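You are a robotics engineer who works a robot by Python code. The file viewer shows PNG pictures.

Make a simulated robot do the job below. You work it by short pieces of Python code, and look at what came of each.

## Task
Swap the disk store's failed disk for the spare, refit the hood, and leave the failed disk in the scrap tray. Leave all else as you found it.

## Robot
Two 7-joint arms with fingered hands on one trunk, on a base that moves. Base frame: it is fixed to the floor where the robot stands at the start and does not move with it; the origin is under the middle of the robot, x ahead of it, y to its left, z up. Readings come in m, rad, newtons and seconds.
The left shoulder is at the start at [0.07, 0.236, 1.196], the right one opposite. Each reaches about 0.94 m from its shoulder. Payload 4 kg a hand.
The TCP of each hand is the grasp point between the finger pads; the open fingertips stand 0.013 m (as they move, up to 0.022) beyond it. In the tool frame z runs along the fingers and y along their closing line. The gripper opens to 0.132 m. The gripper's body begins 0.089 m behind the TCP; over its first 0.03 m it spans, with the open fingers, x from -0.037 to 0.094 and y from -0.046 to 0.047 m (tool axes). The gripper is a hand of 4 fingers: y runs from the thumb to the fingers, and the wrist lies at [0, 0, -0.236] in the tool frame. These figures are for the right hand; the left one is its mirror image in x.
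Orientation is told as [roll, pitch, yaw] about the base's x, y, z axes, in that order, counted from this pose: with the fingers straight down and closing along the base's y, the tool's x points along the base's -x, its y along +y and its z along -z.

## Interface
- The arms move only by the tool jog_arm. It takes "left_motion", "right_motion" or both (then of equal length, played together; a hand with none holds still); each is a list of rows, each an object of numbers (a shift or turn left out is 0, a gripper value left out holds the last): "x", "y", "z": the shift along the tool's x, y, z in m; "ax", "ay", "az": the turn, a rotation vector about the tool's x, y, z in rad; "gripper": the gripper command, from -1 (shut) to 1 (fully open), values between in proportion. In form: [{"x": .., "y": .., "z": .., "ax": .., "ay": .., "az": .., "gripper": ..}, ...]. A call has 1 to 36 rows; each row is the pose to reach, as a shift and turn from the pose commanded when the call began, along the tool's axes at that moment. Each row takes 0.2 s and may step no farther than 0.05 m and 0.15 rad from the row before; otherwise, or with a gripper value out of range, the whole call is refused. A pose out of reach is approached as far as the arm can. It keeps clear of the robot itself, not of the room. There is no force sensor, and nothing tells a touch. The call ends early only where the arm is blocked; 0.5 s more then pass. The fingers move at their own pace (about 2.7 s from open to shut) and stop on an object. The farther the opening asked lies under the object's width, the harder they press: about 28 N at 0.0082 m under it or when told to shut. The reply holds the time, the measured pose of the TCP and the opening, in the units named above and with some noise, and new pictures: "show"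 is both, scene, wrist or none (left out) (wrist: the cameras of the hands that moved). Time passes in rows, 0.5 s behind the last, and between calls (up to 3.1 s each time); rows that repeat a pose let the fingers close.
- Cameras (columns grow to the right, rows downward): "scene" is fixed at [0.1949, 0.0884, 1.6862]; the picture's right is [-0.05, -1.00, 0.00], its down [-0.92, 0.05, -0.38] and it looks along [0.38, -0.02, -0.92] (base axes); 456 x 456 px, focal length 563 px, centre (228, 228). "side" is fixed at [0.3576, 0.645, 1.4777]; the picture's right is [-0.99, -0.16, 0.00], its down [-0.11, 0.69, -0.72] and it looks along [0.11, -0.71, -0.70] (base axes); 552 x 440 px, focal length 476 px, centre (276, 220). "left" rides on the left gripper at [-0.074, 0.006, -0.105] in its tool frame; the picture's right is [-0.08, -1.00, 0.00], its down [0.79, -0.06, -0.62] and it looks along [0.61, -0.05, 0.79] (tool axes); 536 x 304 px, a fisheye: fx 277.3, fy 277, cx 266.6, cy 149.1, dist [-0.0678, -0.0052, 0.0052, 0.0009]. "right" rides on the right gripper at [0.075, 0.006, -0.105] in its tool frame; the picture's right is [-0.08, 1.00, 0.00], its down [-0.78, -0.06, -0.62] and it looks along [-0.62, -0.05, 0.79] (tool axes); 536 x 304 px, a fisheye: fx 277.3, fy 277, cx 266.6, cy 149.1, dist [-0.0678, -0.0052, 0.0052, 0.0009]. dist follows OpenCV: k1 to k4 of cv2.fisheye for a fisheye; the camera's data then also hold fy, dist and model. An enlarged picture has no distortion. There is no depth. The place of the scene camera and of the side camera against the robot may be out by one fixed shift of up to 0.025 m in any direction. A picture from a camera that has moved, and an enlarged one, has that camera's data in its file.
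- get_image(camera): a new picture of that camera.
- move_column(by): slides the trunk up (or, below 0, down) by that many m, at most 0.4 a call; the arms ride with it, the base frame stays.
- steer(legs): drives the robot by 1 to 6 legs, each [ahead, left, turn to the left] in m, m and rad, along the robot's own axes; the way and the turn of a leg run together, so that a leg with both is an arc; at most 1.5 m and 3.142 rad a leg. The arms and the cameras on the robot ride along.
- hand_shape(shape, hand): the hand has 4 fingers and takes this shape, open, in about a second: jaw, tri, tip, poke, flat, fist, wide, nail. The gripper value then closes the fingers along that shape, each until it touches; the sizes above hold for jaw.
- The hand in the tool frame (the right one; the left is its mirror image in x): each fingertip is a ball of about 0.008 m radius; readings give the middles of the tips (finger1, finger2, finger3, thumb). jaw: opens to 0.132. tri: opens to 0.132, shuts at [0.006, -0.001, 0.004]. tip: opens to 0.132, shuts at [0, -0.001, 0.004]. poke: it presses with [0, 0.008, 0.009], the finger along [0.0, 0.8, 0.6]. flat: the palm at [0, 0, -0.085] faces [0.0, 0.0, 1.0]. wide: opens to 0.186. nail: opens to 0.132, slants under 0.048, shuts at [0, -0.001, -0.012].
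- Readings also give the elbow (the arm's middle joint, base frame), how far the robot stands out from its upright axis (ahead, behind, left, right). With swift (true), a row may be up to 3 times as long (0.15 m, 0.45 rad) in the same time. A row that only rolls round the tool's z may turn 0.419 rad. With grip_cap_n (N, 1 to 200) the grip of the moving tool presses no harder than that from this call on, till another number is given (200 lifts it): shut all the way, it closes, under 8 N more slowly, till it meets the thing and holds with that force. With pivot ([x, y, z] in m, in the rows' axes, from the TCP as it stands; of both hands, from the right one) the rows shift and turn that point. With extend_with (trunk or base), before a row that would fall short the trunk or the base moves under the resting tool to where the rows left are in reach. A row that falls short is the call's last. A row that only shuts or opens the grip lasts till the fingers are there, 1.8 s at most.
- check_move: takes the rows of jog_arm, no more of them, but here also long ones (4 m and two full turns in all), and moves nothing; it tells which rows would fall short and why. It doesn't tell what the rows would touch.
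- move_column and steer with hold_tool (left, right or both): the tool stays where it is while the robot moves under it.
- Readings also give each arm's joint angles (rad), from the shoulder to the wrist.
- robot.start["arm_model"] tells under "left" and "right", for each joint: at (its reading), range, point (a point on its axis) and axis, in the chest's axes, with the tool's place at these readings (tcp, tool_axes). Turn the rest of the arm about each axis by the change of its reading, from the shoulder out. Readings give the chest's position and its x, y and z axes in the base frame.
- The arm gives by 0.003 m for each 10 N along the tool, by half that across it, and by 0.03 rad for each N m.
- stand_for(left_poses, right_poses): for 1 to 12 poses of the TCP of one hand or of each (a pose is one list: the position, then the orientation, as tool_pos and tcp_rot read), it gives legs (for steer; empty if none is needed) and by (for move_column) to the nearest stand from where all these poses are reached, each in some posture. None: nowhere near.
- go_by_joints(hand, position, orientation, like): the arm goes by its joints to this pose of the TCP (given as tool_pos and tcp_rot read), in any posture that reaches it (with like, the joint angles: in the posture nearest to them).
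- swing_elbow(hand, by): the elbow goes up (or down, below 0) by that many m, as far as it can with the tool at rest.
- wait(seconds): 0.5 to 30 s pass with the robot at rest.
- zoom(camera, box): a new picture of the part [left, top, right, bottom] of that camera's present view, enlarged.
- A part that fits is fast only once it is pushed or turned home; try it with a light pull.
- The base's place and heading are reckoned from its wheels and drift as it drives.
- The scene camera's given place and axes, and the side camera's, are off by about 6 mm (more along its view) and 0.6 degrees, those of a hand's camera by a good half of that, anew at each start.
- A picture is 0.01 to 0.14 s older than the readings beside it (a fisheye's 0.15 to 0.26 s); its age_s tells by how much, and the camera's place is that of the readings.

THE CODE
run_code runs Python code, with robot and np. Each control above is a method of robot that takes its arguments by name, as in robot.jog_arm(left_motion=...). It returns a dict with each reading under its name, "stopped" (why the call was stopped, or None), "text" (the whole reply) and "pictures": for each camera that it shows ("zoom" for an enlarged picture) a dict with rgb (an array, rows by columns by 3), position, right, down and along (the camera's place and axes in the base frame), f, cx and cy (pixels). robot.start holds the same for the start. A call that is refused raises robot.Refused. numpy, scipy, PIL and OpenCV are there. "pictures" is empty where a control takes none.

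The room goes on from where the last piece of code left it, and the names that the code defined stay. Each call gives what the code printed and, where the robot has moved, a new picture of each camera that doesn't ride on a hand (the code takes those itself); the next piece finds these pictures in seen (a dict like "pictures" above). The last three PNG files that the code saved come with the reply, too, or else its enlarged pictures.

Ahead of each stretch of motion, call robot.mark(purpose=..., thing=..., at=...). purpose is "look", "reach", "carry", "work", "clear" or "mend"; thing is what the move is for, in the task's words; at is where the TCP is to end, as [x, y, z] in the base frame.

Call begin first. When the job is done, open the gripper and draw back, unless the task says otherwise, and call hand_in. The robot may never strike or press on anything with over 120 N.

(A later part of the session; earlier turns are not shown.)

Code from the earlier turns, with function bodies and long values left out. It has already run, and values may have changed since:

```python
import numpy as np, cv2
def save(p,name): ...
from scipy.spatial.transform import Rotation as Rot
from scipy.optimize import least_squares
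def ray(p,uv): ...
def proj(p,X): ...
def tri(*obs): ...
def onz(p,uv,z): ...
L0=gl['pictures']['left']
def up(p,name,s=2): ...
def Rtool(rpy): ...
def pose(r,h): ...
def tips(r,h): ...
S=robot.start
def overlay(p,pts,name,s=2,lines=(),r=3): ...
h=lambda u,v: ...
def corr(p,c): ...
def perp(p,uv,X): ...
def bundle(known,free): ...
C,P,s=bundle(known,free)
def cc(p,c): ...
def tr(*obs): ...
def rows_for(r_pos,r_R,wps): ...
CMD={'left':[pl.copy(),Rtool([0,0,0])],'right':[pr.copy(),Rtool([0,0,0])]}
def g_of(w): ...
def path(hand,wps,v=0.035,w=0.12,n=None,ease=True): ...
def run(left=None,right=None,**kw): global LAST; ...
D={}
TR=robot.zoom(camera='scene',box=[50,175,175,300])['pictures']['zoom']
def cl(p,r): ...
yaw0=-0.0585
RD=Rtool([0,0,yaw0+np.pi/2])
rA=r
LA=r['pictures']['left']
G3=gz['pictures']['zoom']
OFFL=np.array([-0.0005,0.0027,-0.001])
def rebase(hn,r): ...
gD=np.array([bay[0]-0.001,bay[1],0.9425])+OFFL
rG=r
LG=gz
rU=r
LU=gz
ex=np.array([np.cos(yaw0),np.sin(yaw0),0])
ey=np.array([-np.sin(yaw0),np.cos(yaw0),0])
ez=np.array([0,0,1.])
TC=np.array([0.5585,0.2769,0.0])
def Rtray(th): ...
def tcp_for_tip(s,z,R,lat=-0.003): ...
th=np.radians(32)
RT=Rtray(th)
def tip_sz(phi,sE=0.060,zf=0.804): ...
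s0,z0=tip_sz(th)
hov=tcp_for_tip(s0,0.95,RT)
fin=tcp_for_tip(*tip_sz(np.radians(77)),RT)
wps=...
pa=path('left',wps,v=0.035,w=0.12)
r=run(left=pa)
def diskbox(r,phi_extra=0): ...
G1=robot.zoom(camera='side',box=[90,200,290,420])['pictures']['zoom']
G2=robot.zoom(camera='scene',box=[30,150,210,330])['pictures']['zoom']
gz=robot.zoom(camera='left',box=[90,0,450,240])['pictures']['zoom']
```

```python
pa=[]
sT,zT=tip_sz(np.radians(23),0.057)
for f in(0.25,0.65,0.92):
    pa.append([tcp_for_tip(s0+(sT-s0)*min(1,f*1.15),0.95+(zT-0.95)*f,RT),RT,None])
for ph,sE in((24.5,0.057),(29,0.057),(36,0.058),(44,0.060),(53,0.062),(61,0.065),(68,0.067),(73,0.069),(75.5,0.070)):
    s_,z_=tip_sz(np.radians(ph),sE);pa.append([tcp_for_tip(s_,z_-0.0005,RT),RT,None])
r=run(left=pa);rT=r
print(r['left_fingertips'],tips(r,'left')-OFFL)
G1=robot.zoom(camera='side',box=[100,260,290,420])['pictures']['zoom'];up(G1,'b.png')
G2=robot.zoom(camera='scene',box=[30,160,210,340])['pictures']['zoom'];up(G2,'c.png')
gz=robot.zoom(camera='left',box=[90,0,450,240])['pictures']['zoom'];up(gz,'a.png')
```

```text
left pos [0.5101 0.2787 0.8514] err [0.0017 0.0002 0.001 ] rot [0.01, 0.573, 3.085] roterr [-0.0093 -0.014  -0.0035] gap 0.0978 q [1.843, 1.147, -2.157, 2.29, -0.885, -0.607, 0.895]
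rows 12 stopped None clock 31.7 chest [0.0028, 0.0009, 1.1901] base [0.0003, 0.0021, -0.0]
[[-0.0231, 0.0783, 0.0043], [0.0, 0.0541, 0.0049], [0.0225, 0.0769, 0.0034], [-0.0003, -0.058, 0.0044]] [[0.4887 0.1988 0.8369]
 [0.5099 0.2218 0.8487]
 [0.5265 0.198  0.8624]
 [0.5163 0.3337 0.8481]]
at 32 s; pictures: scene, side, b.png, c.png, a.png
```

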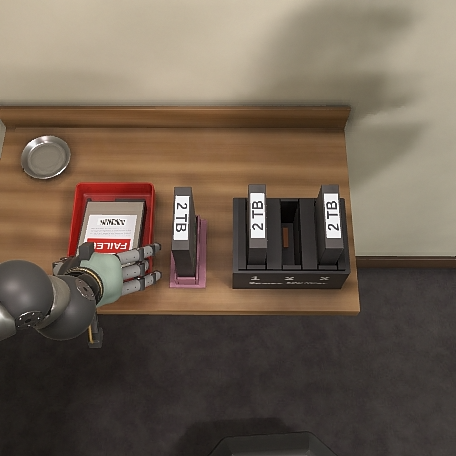

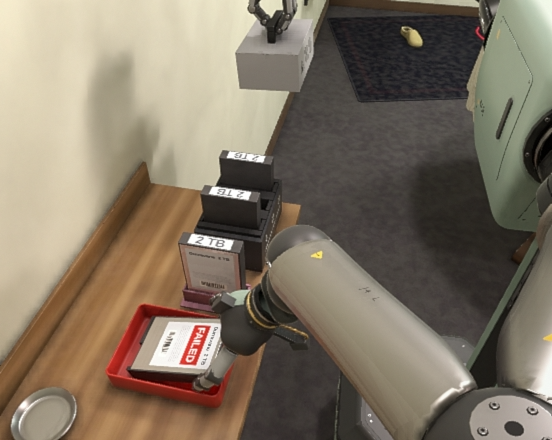

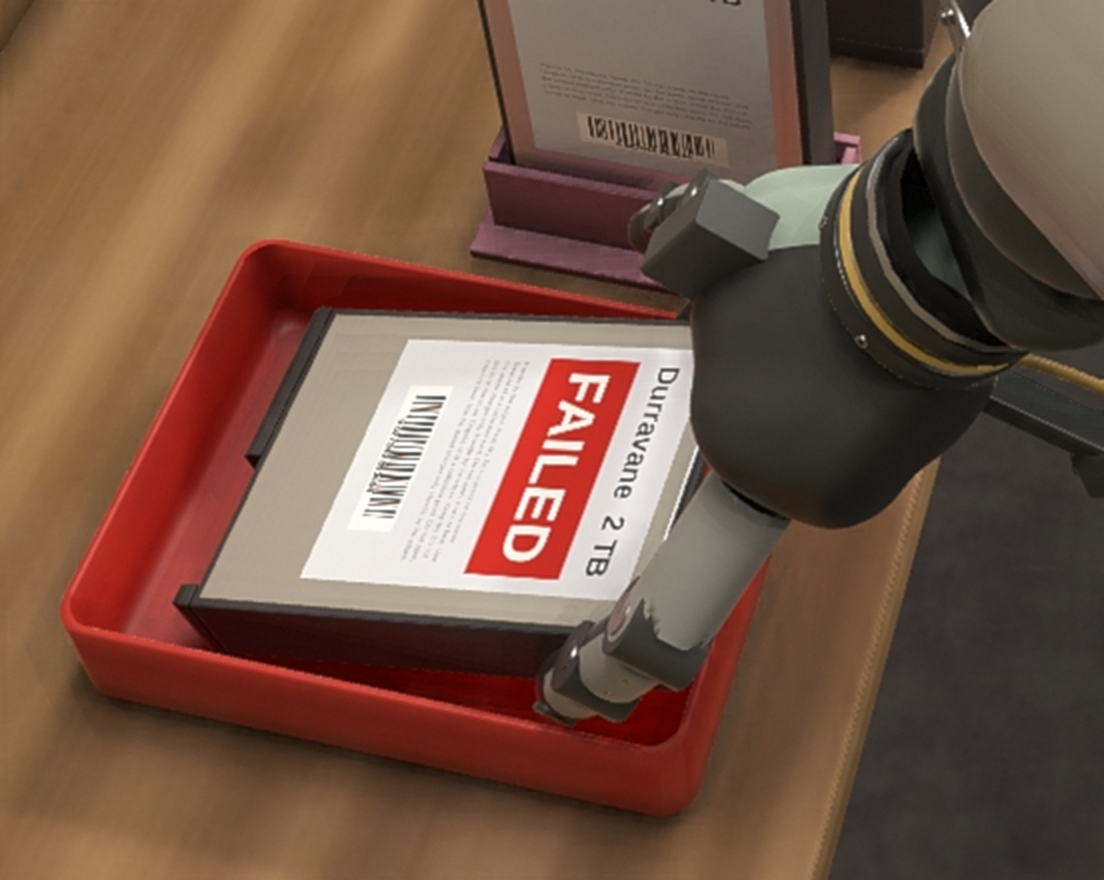

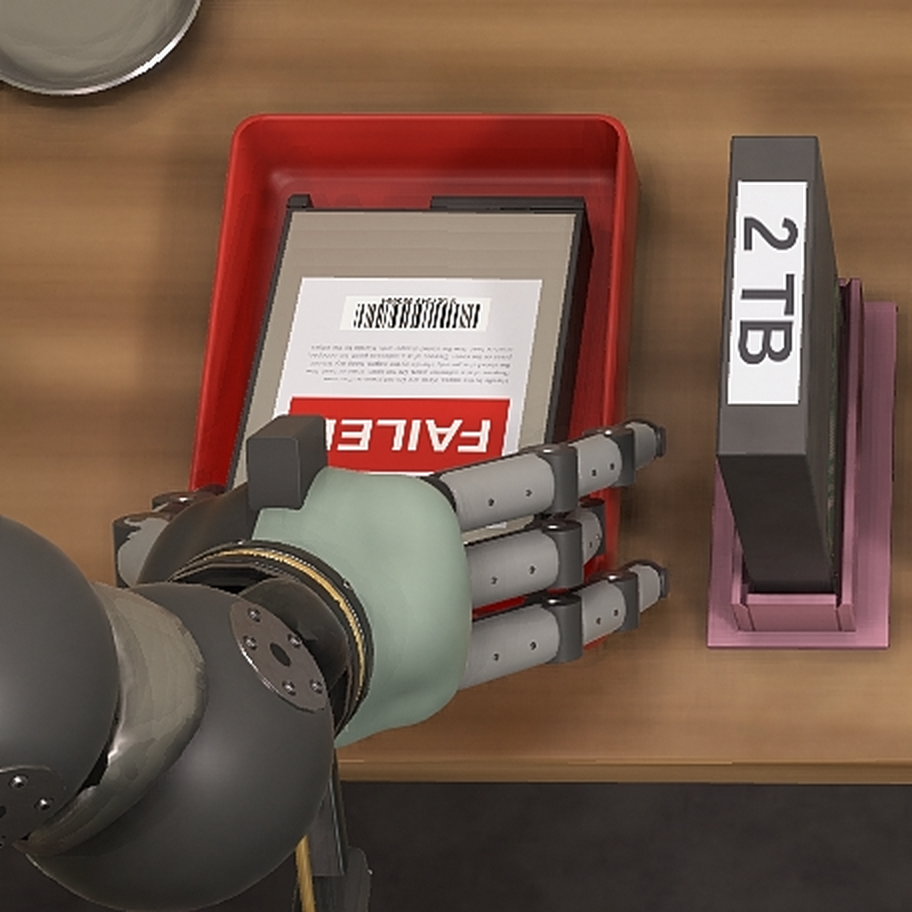

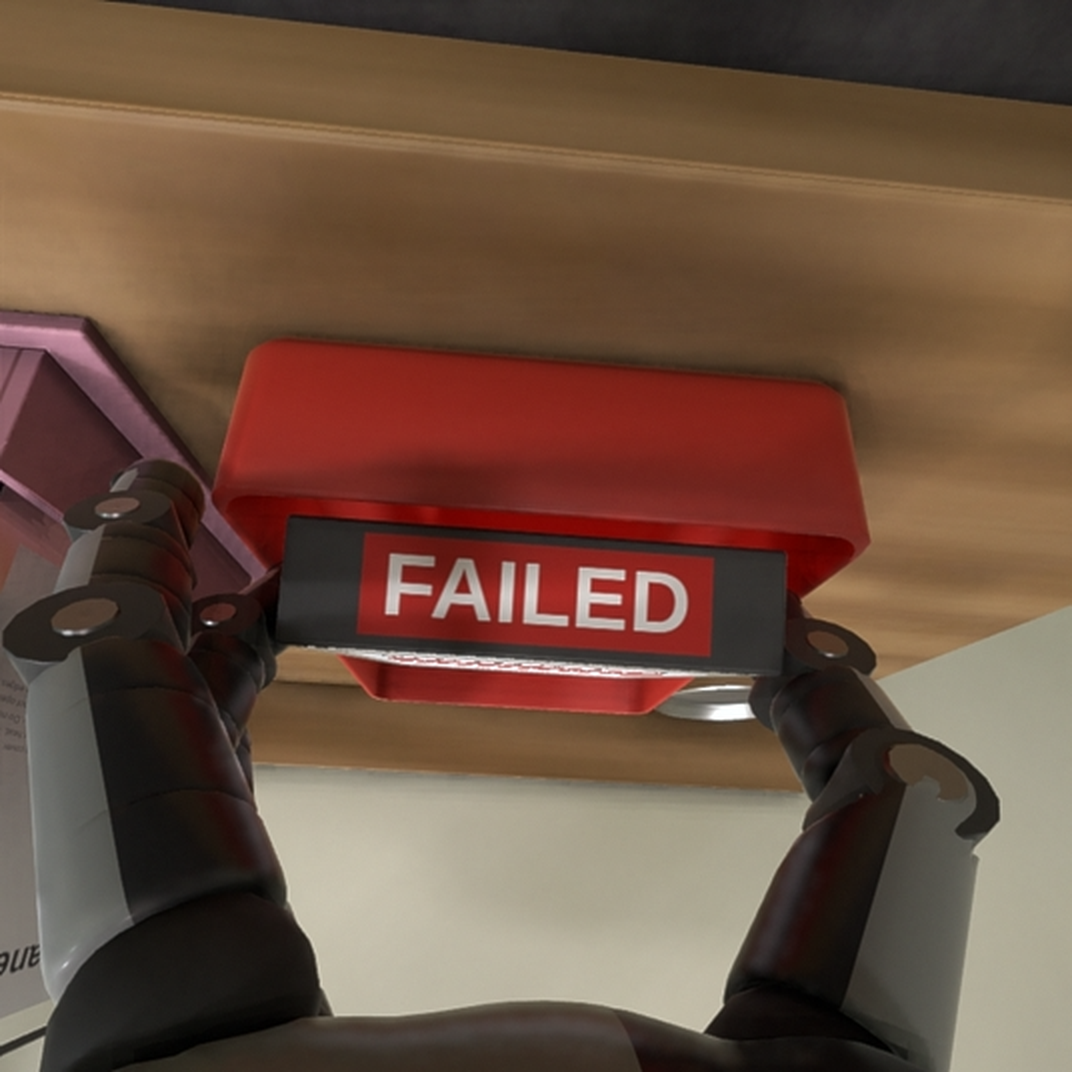

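```python
def st(X):X=np.array(X)-TC;return np.array([X@ex,X@ey,X[2]])
g2=cc(G2,'scene');g1=cc(G1,'side');gl_=cl(gz,r)
for uv in((270,121),(590,123)):print('far inner rim',st(onz(g2,h(*uv),0.838)))
for uv in((270,114),(590,116)):print('far outer rim',st(onz(g2,h(*uv),0.838)))
print('before',[st(onz(cc(TR,'scene'),h(*uv),0.838)) for uv in((250,104),(690,104),(160,817),(640,820))])
print('disk bottom upper corners',st(tr(('scene',G2,h(289,195)),('side',G1,h(174,602)))[0]),st(tr(('scene',G2,h(585,198)),('side',G1,h(318,308)))[0]))
# disk top face in the hand camera: fit pose from 4 corners + label corners
def fitpose(pic,model,uvs,x0):
    def f(x):
        Rm=Rot.from_rotvec(x[3:]).as_matrix();return (proj(pic,x[:3]+model@Rm.T)-uvs).ravel()
    s=least_squares(f,x0);return s.x,np.abs(s.fun).max()
m=np.array([[0,-.0508,-.013],[0,.0508,-.013],[0,.0508,.013],[0,-.0508,.013]])
uv=np.array([h(287,516),h(787,552),h(782,677),h(275,645)])
x,e=fitpose(gl_,m,uv,np.r_[0.49,0.278,0.855,0,0.25,yaw0]);print(x,e)
print([st(x[:3]+Rot.from_rotvec(x[3:]).as_matrix()@q) for q in m])
for uv in((260,496),(500,505),(800,535)):print('near inner rim',st(onz(gl_,h(*uv),0.838)))
for uv in((755,588),(690,725)):print('near inner rim side',st(onz(g1,h(*uv),0.838)))
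a=robot.zoom(camera='left',box=[130,110,420,200])['pictures']['zoom'];up(a,'a.png')
a=robot.zoom(camera='side',box=[180,345,250,415])['pictures']['zoom'];up(a,'b.png');SN=a
```

```text
far inner rim [0.0978 0.0535 0.838 ]
far inner rim [ 0.0976 -0.0559  0.838 ]
far outer rim [0.1005 0.0537 0.838 ]
far outer rim [ 0.1002 -0.0558  0.838 ]
before [array([0.0874, 0.0507, 0.838 ]), array([ 0.0879, -0.0533,  0.838 ]), array([-0.0875,  0.0522,  0.838 ]), array([-0.0877, -0.0534,  0.838 ])]
disk bottom upper corners [0.0761 0.0474 0.8264] [ 0.0758 -0.0539  0.8257]
[ 0.4903  0.277   0.8554  0.0113  0.2703 -0.0473] 0.39548785144438625
[array([-0.071 , -0.0546,  0.8427]), array([-0.0721,  0.0469,  0.8432]), array([-0.0651,  0.0469,  0.8682]), array([-0.0641, -0.0547,  0.8677])]
near inner rim [-0.07   -0.0612  0.838 ]
near inner rim [-0.0732 -0.0124  0.838 ]
near inner rim [-0.0703  0.0514  0.838 ]
near inner rim side [-0.0838  0.0142  0.838 ]
near inner rim side [-0.0779  0.0563  0.838 ]
at 32 s; pictures: a.png, b.png
```

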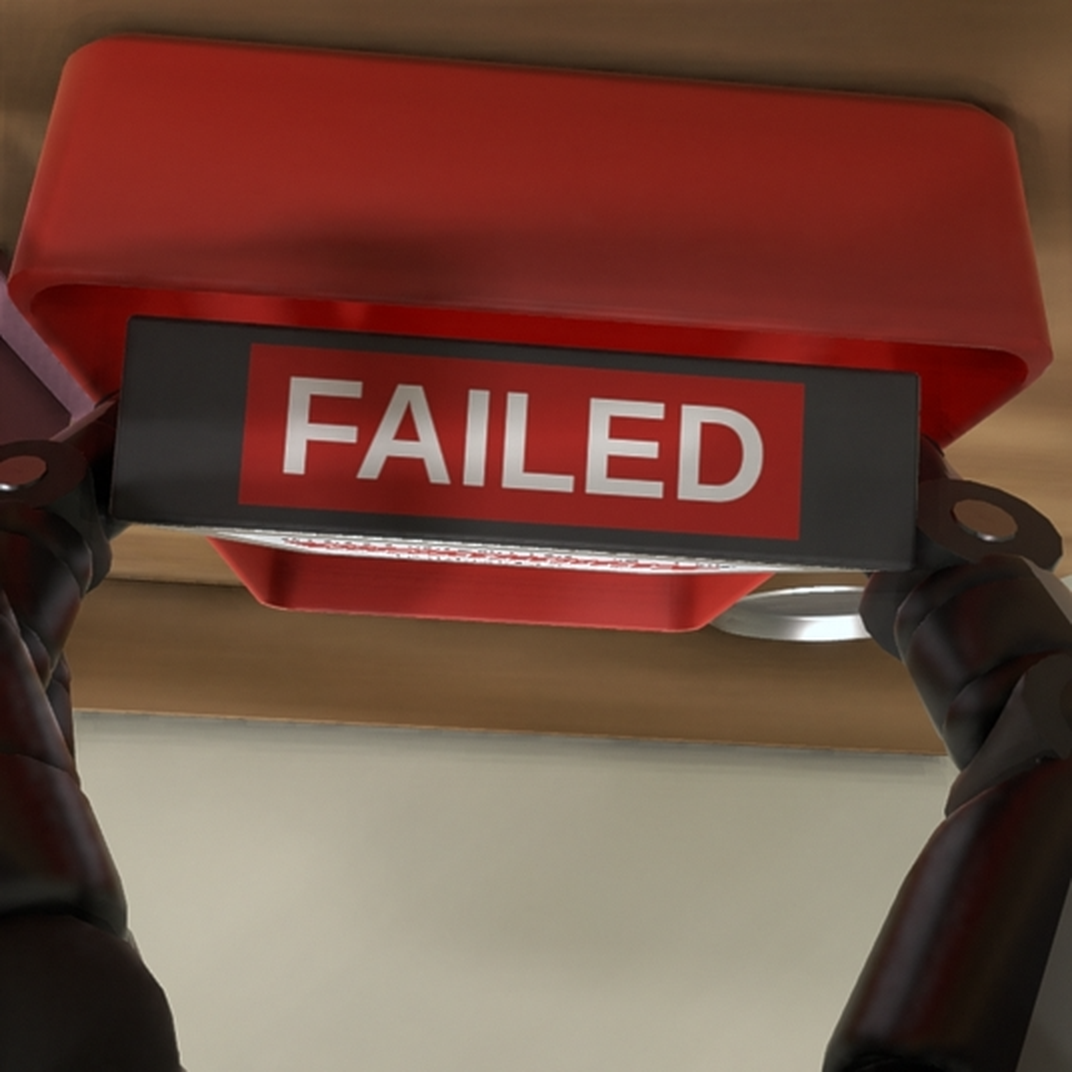

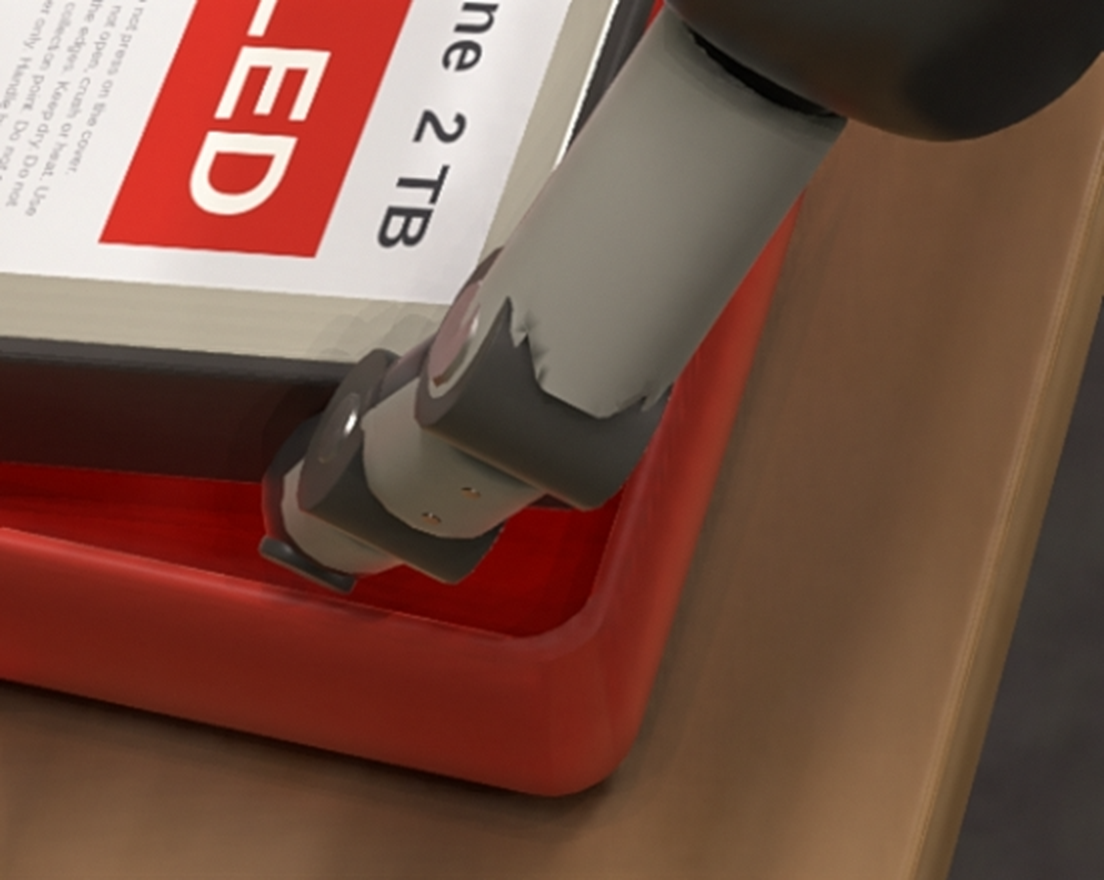

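```python
p0=CMD['left'][0]
pa=[[p0+np.array([0,0,-d]),RT,None] for d in(0.002,0.004,0.005)]
r=run(left=pa,grip_cap_n=1)
print(r['left_fingertips'])
G1=robot.zoom(camera='side',box=[100,260,290,420])['pictures']['zoom'];up(G1,'b.png')
gz=robot.zoom(camera='left',box=[90,0,450,240])['pictures']['zoom'];up(gz,'a.png')
```

```text
left pos [0.5089 0.2772 0.8489] err [ 0.0005 -0.0013  0.0035] rot [0.002, 0.571, 3.085] roterr [-0.0024 -0.0124  0.0008] gap 0.1011 q [1.833, 1.141, -2.157, 2.286, -0.883, -0.614, 0.897]
rows 3 stopped None clock 32.8 chest [0.0035, -0.0002, 1.1901] base [0.0003, 0.0021, -0.0]
[[-0.0234, 0.0839, 0.0006], [0.0, 0.0541, 0.0049], [0.0223, 0.0843, 0.0001], [-0.0003, -0.0602, 0.0043]]
at 33 s; pictures: scene, side, b.png, a.png
```

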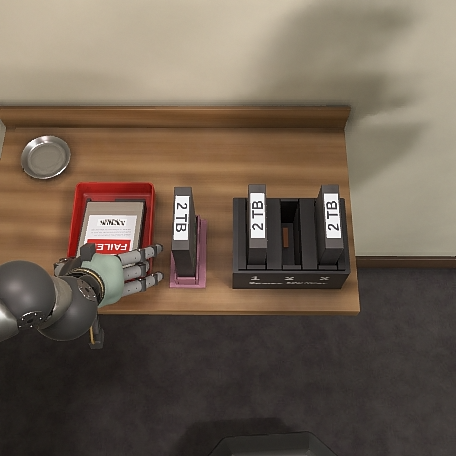

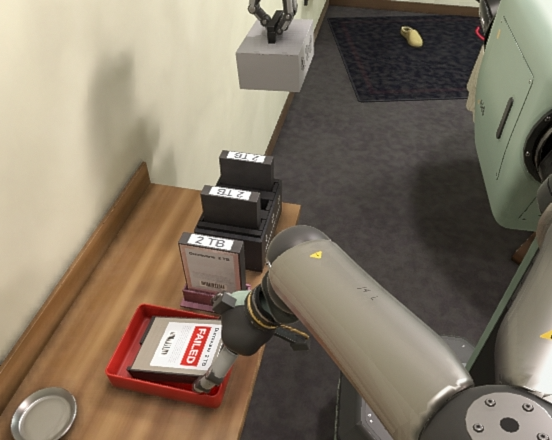

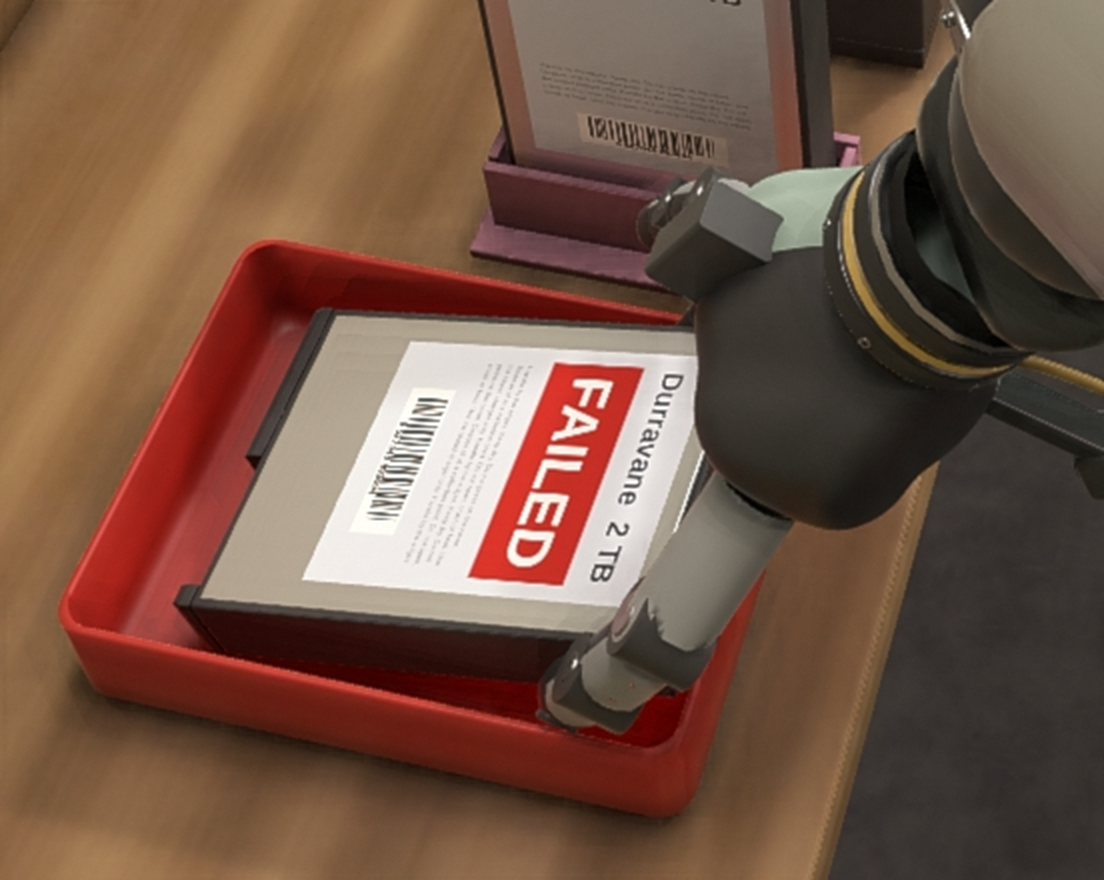

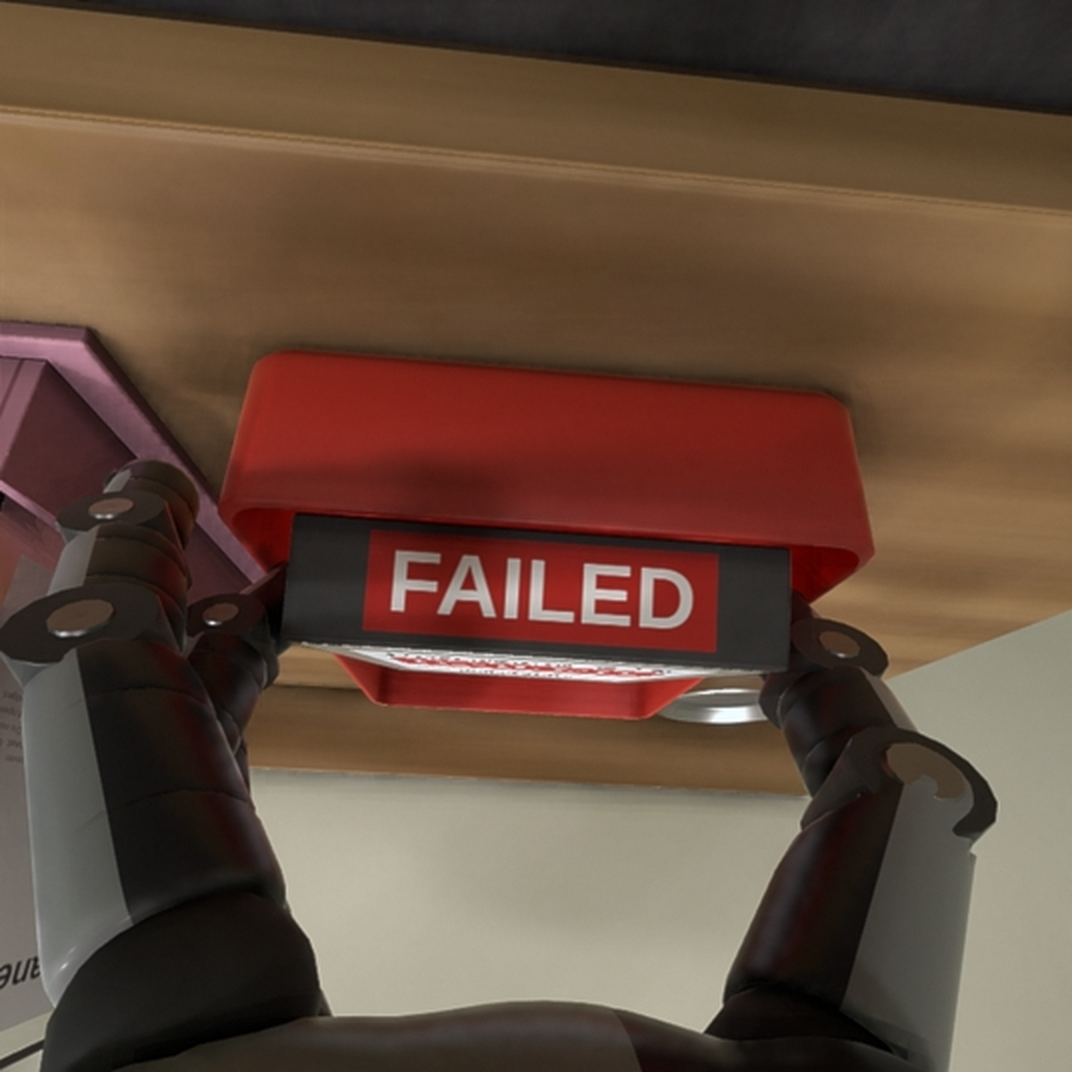

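```python
p0=CMD['left'][0]
robot.mark(purpose='clear',thing='failed disk',at=[0.515,0.285,0.93])
pa=[[p0+np.array([0,0,0.003]),RT,g_of(0.111)],[p0+np.array([0,0,0.003]),RT,None],[p0+np.array([0,0.001,0.005]),RT,None]]
sv=CMD['left'];CMD['left']=[pa[-1][0],RT]
pa+=path('left',[([0.515,0.285,0.93],Rtray(0.42))],v=0.035)
CMD['left']=sv
r=run(left=pa,grip_cap_n=200)
print(r['left_fingertips'])
G1=robot.zoom(camera='side',box=[100,260,290,420])['pictures']['zoom'];up(G1,'b.png')
gz=robot.zoom(camera='left',box=[90,0,450,240])['pictures']['zoom'];up(gz,'a.png')
```

```text
left pos [0.5154 0.2859 0.9294] err [ 0.0004  0.0009 -0.0006] rot [0.0, 0.425, 3.08] roterr [-0.0003 -0.005  -0.0031] gap 0.112 q [2.046, 1.096, -2.044, 2.238, -1.187, -0.232, 1.028]
rows 8 stopped None clock 34.9 chest [0.0045, 0.0012, 1.1923] base [0.0003, 0.0021, -0.0]
[[-0.0226, 0.0995, -0.01], [-0.0001, 0.0632, 0.0052], [0.0226, 0.0999, -0.0099], [0.0003, -0.065, 0.0038]]
at 35 s; pictures: scene, side, b.png, a.png
```

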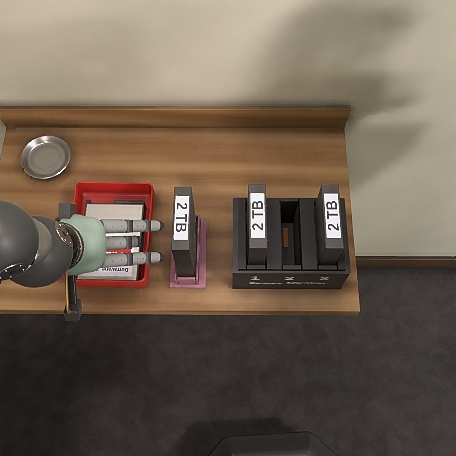

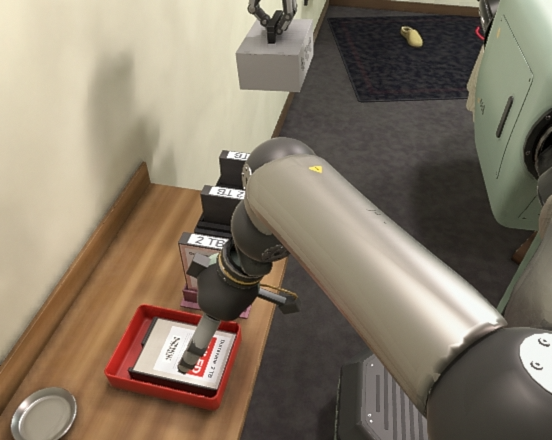

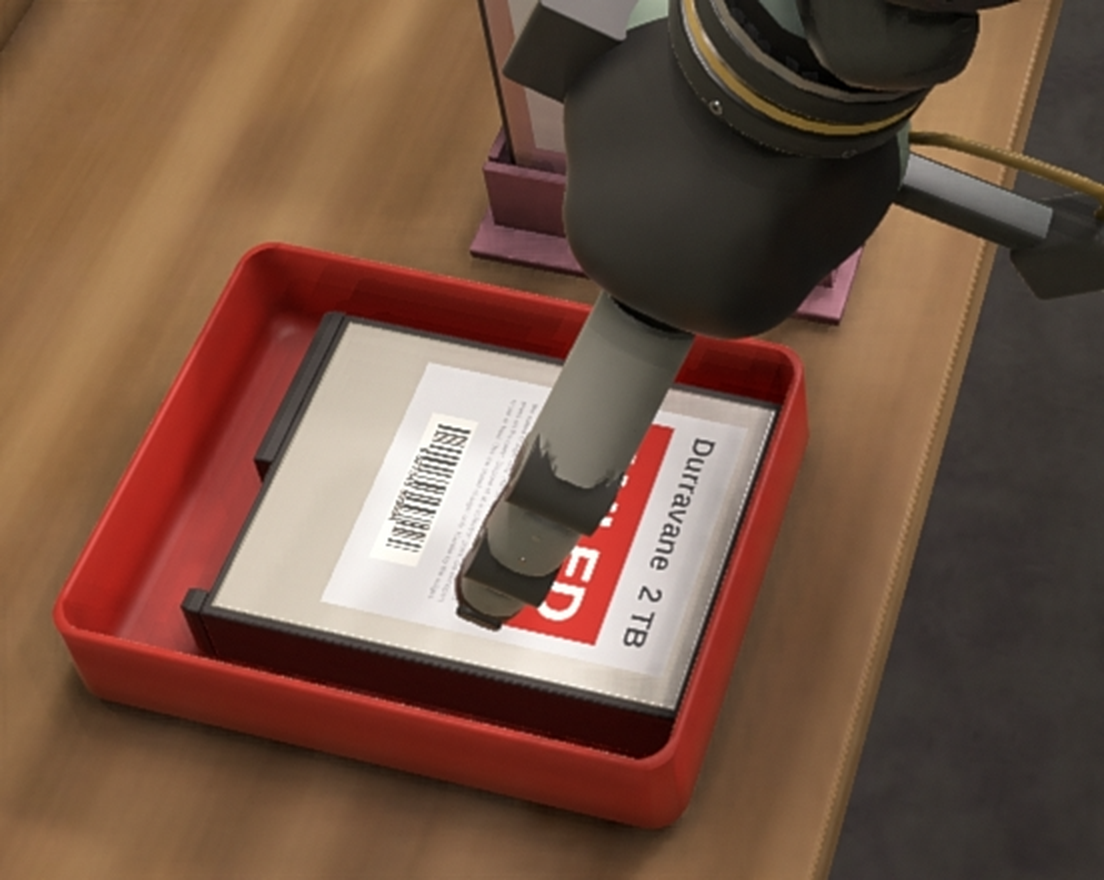

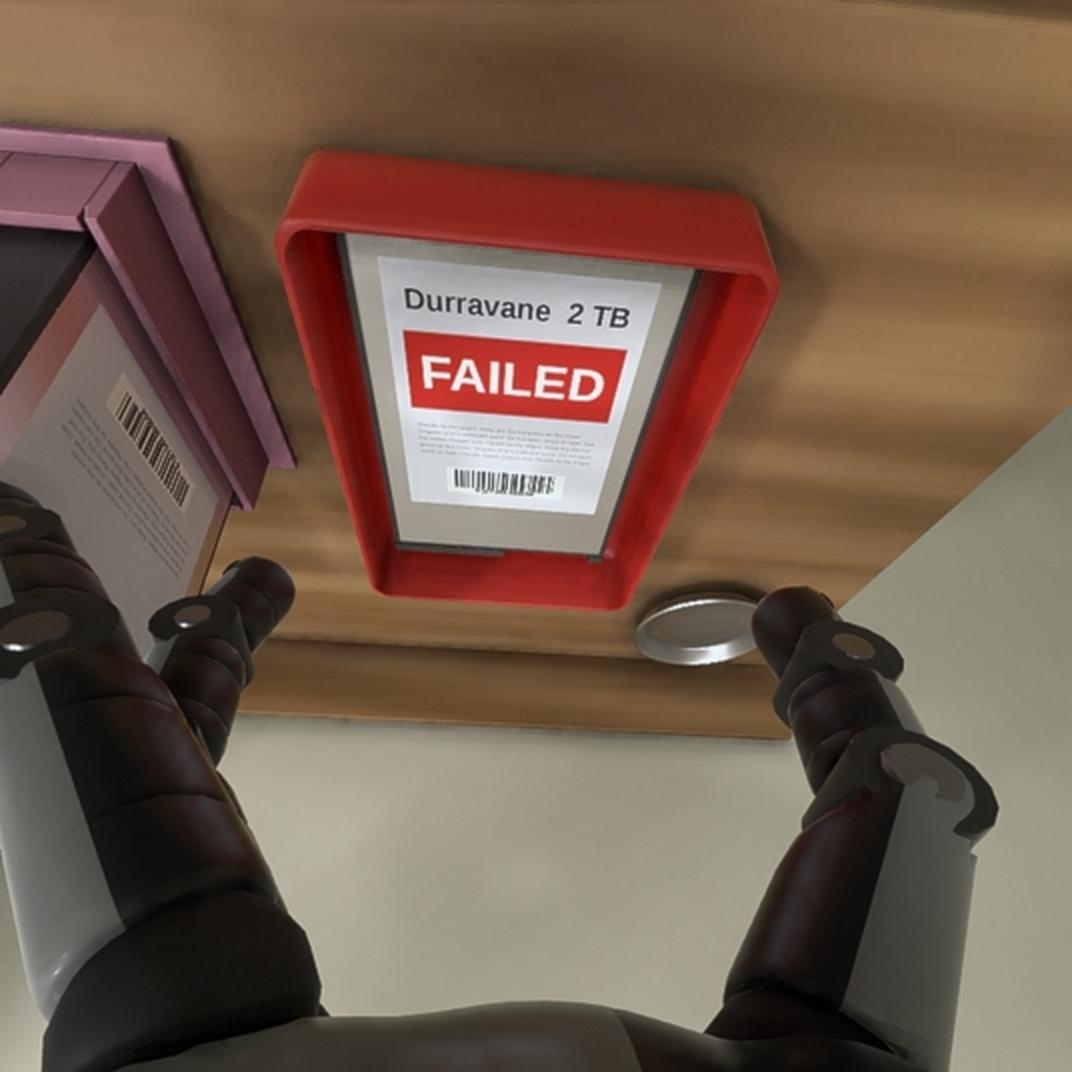

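```python
sp=np.array([0.5361,0.1480]);yaws=-0.056
RS=Rtool([0,0,yaws+1.5*np.pi])
gS=np.array([sp[0]+0.001,sp[1],0.9512-0.018])+OFFL
robot.mark(purpose='reach',thing='spare disk',at=list(gS))
wps=[([0.52,0.283,0.98],Rot.from_euler('z',0.3).as_matrix()@Rtray(0.25)),([0.531,0.20,1.005],Rtool([0,0,4.2])),(gS+[0,0,0.06],RS)]
pa=path('left',wps,v=0.035,w=0.135)
pa[6][2]=g_of(0.126)
print(robot.check_move(left_motion=rows_for(*CMD['left'],pa+[[gS,RS],[gS+[0,0,0.18],RS]]))['text'])
r=run(left=pa);rS=r
Tl=tips(r,'left')-OFFL
gz=robot.zoom(camera='left',box=[90,0,450,240])['pictures']['zoom'];LS=gz
overlay(cl(gz,r),[P[k] for k in P if k[0] in 'sl'],'a.png')
G1=robot.zoom(camera='side',box=[140,160,300,320])['pictures']['zoom'];overlay(cc(G1,'side'),Tl,'b.png')
G2=robot.zoom(camera='scene',box=[125,175,245,295])['pictures']['zoom'];overlay(cc(G2,'scene'),list(Tl)+[P[k] for k in P if k[0] in 's'],'c.png')
print(proj(cc(G2,'scene'),Tl)*2)
```

```text
every row is in reach
left fingertips at the last pose, as now bent (base frame): [[0.635, 0.123, 1.122], [0.599, 0.148, 1.107], [0.638, 0.169, 1.122], [0.472, 0.155, 1.107]]
left pos [0.5387 0.1508 0.9925] err [0.0021 0.0001 0.0003] rot [0.007, -0.007, -1.626] roterr [-0.0074 -0.0066  0.0008] gap 0.1266 q [2.169, 0.478, -2.068, 1.761, -1.264, 0.469, 2.74]
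rows 15 stopped None clock 38.9 chest [0.0039, -0.0013, 1.1897] base [0.0003, 0.0021, -0.0]
[[ 543.7952 -281.3867]
 [ 429.1816 -109.2229]
 [ 307.218  -302.1551]
 [ 396.3166  592.096 ]]
at 39 s; pictures: scene, side, a.png, b.png, c.png
```

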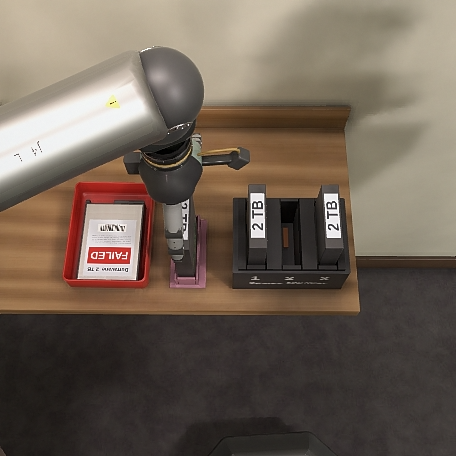

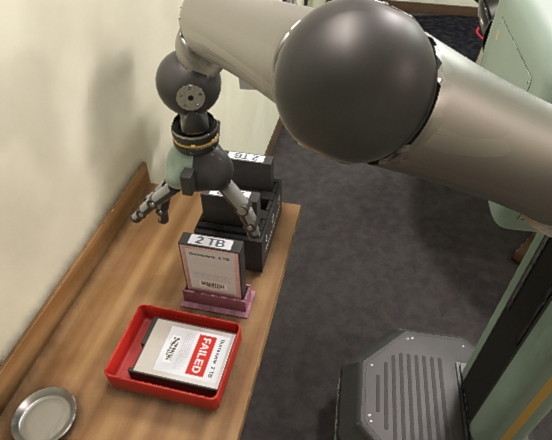

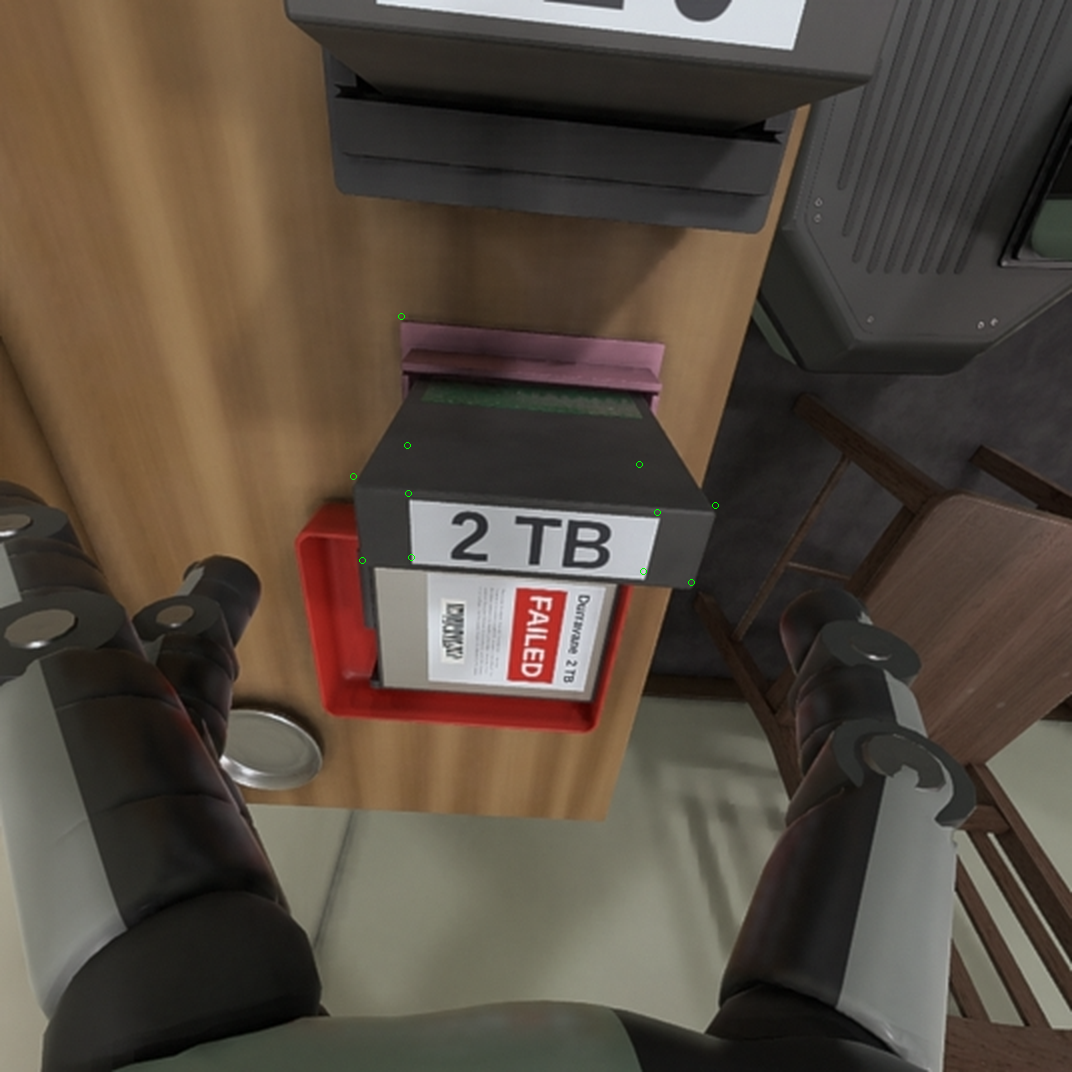

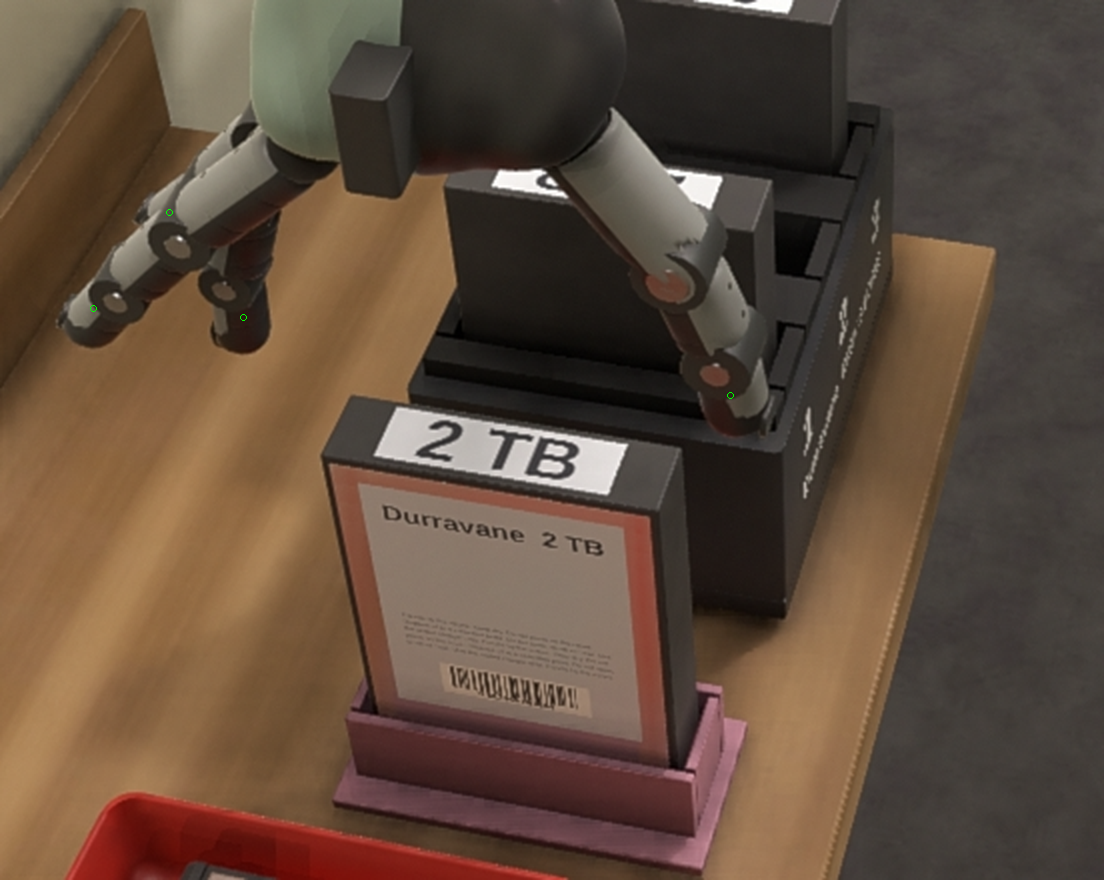

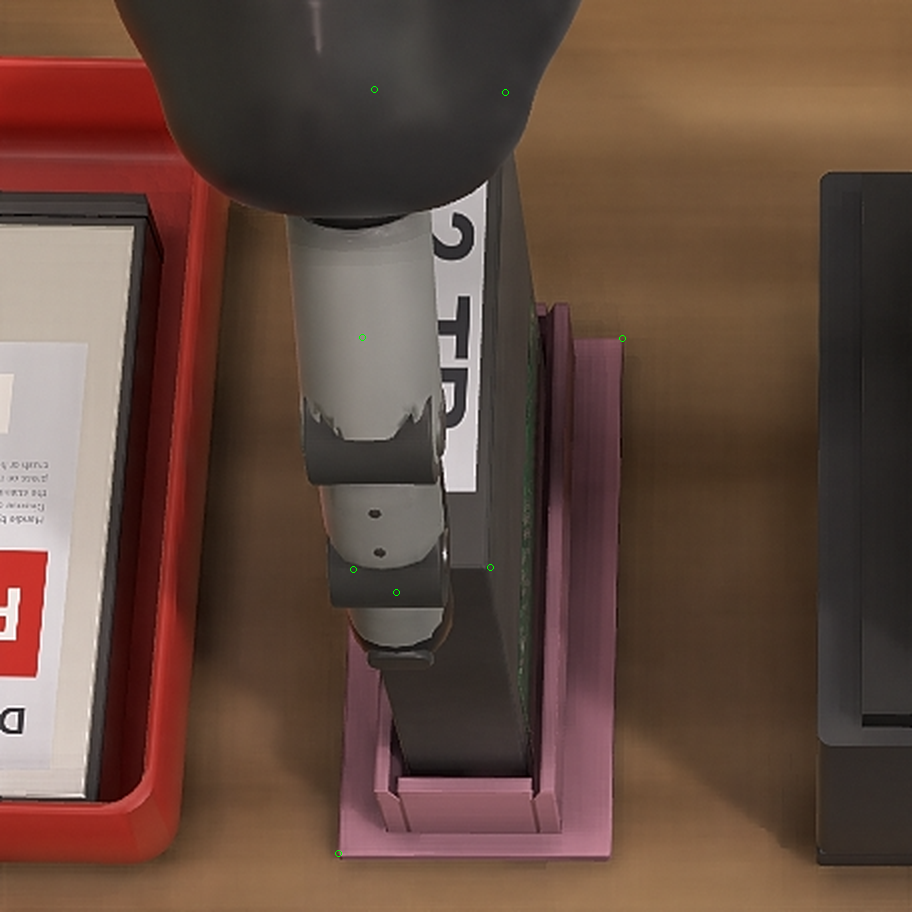

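```python
from scipy.ndimage import map_coordinates, gaussian_filter
def refine(pic,quad,w=4,mode='lum'):
    im=pic['rgb'].astype(float)
    g=im.mean(2) if mode=='lum' else im[...,0]
    g=gaussian_filter(g,0.7);q=np.array(quad,float);L=[]
    for i in range(len(q)):
        a,b=q[i],q[(i+1)%len(q)];t=(b-a)/np.linalg.norm(b-a);n=np.array([-t[1],t[0]]);pts=[]
        for f in np.linspace(0.12,0.88,25):
            c=a+f*(b-a);s=np.arange(-w,w+.01,0.25);xy=c+s[:,None]*n
            v=map_coordinates(g,[xy[:,1]-0.5,xy[:,0]-0.5],order=3);d=np.gradient(v)
            k=np.argmax(d) if np.cross(np.r_[t,0],np.r_[q.mean(0)-a,0])[2]>0 else np.argmin(d)
            pts.append(xy[k])
        pts=np.array(pts,np.float32);vx,vy,x0,y0=cv2.fitLine(pts,cv2.DIST_HUBER,0.3,0.01,0.01).ravel();L.append(np.cross([x0,y0,1],[x0+vx,y0+vy,1]))
    out=[]
    for i in range(len(q)):
        x=np.cross(L[i-1].astype(float),L[i].astype(float));out.append(x[:2]/x[2])
    return np.array(out)
def intool(pic,r):
    # the camera in the tool frame (nominal mount + fitted correction)
    p,R=pose(r,'left');q=cl(pic,r);o=dict(q)
    o['position']=R.T@(q['position']-p)
    for k in('right','down','along'):o[k]=R.T@q[k]
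    return o
lab=np.array([[-.01015,.0353,0],[-.01015,-.0353,0],[.01015,-.0353,0],[.01015,.0353,0]])
def labelpose(pic,r,quad,mode='lum',up=None):
    q=refine(pic,np.array(quad)/2,mode=mode);c=intool(pic,r)
    p,R=pose(r,'left')
    R0=R.T@Rtool([0,0,r['left_tcp_rot'][2]])  # level frame in tool axes
    def f(x):
        Rm=R0@Rot.from_rotvec([0,0,x[3]]).as_matrix();return (proj(c,x[:3]+lab@Rm.T)-q).ravel()
    s=least_squares(f,[0,0,0.0,0]);return s.x,np.abs(s.fun).max(),q*2
print(intool(LS,rS)['position'],intool(LG,rG)['position'],intool(LU,rU)['position'])
for n,(pic,r_,quad,m) in dict(G=(LG,rG,[(356,627),(710,647),(687,716),(366,701)],'red'),U=(LU,rU,[(357,627),(709,648),(686,717),(366,701)],'red'),A=(G3,rA,[(411,530),(652,547),(638,607),(415,594)],'red'),S=(LS,rS,[(409,500),(658,518),(645,578),(412,566)],'lum')).items():
    x,e,q=labelpose(pic,r_,quad,m);p,R=pose(r_,'left');print(n,x,e,'world(reading frame)',p+R@x[:3],'yaw',r_['left_tcp_rot'][2]-x[3]);print(q.round(1).tolist())
```

```text
[-0.0797  0.0067 -0.1066] [-0.0751  0.0087 -0.1066] [-0.0755  0.0079 -0.1084]
G [ 0.0032  0.0005 -0.0186 -0.0018] 0.08389373291254287 world(reading frame) [ 0.5254 -0.0176  0.9609] yaw 1.5137707217809844
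[[353.8, 626.7], [708.4, 647.5], [682.7, 717.4], [364.0, 701.1]]
U [ 0.0025 -0.0009 -0.0202  0.0028] 0.1908369878667031 world(reading frame) [ 0.5259 -0.0173  1.1373] yaw 1.5092496019746
[[355.6, 626.4], [710.0, 647.6], [683.8, 718.1], [365.5, 700.2]]
A [-0.002  -0.0018  0.0482  0.0011] 0.15679687410897714 world(reading frame) [ 0.525  -0.0154  0.9625] yaw 1.5118852598953954
[[410.2, 529.4], [653.1, 546.6], [638.7, 608.3], [413.3, 592.4]]
S [-0.0011 -0.003   0.0396  0.0024] 0.19359975749213731 world(reading frame) [0.5359 0.1496 0.9529] yaw -1.6284296113345507
[[408.8, 500.0], [660.0, 518.3], [644.6, 579.8], [412.5, 563.5]]
at 39 s; pictures: none, as the robot has not moved
```

```python
allc=[intool(p_,r_) for p_,r_ in((L0,S),(LA,rA),(G3,rA),(LG,rG),(LU,rU),(LS,rS))]
for c in allc:print(c['position'],c['along'],c['right'])
MOUNT={k:np.mean([c[k] for c in allc[:5]],0) for k in('position','right','down','along')}
def intool(pic,r=None):
    o=dict(pic);o.update(MOUNT);return o
for n,(pic,r_,quad,m) in dict(G=(LG,rG,[(356,627),(710,647),(687,716),(366,701)],'red'),U=(LU,rU,[(357,627),(709,648),(686,717),(366,701)],'red'),A=(G3,rA,[(411,530),(652,547),(638,607),(415,594)],'red'),S=(LS,rS,[(409,500),(658,518),(645,578),(412,566)],'lum')).items():
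    x,e,q=labelpose(pic,r_,quad,m);p,R=pose(r_,'left');print(n,x,e,'world(reading frame)',p+R@x[:3],'yaw',r_['left_tcp_rot'][2]-x[3])
for i in range(3):
    g=robot.zoom(camera='left',box=[90,0,450,240])['pictures']['zoom']
    print(g['position'],g['along'],labelpose(g,rS,[(409,500),(658,518),(645,578),(412,566)])[0])
print(LS['position'],LS['along'])
```

```text
[-0.0759  0.0065 -0.1062] [ 0.6156 -0.0471  0.7866] [-0.0741 -0.9973 -0.0017]
[-0.0764  0.0076 -0.108 ] [ 0.6161 -0.049   0.7861] [-0.0736 -0.9973 -0.0044]
[-0.0764  0.0076 -0.108 ] [ 0.6161 -0.049   0.7861] [-0.0736 -0.9973 -0.0044]
[-0.0751  0.0087 -0.1066] [ 0.6159 -0.0479  0.7863] [-0.0759 -0.9971 -0.0013]
[-0.0755  0.0079 -0.1084] [ 0.6142 -0.0496  0.7876] [-0.0768 -0.9971 -0.0028]
[-0.0797  0.0067 -0.1066] [ 0.6179 -0.0458  0.7849] [-0.0732 -0.9973 -0.0006]
G [ 0.0024 -0.0006 -0.0194  0.0006] 0.07012795246504311 world(reading frame) [ 0.5266 -0.0168  0.9617] yaw 1.511429084703945
U [ 0.0023 -0.001  -0.0194  0.0049] 0.2051656430621165 world(reading frame) [ 0.526  -0.0171  1.1365] yaw 1.5071476766617622
A [-0.0016 -0.0016  0.0488 -0.0007] 0.15243405331182203 world(reading frame) [ 0.5248 -0.0158  0.9619] yaw 1.51369124560985
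S [ 0.0023 -0.0025  0.0389  0.0018] 0.2132258586555622 world(reading frame) [0.5366 0.1529 0.9535] yaw -1.6277509591674502
[0.5379 0.0749 1.096 ] [-0.007   0.6119 -0.7909] [ 0.0023 -0.0025  0.039   0.0018]
[0.5379 0.0749 1.096 ] [-0.007   0.6119 -0.7909] [ 0.0023 -0.0025  0.0389  0.0015]
[0.5379 0.0749 1.096 ] [-0.007   0.6119 -0.7909] [ 0.0023 -0.0025  0.039   0.0012]
[0.5379 0.0749 1.096 ] [-0.007   0.6119 -0.7909]
at 39 s; pictures: 091_zoom.png, 092_zoom.png, 093_zoom.png
```

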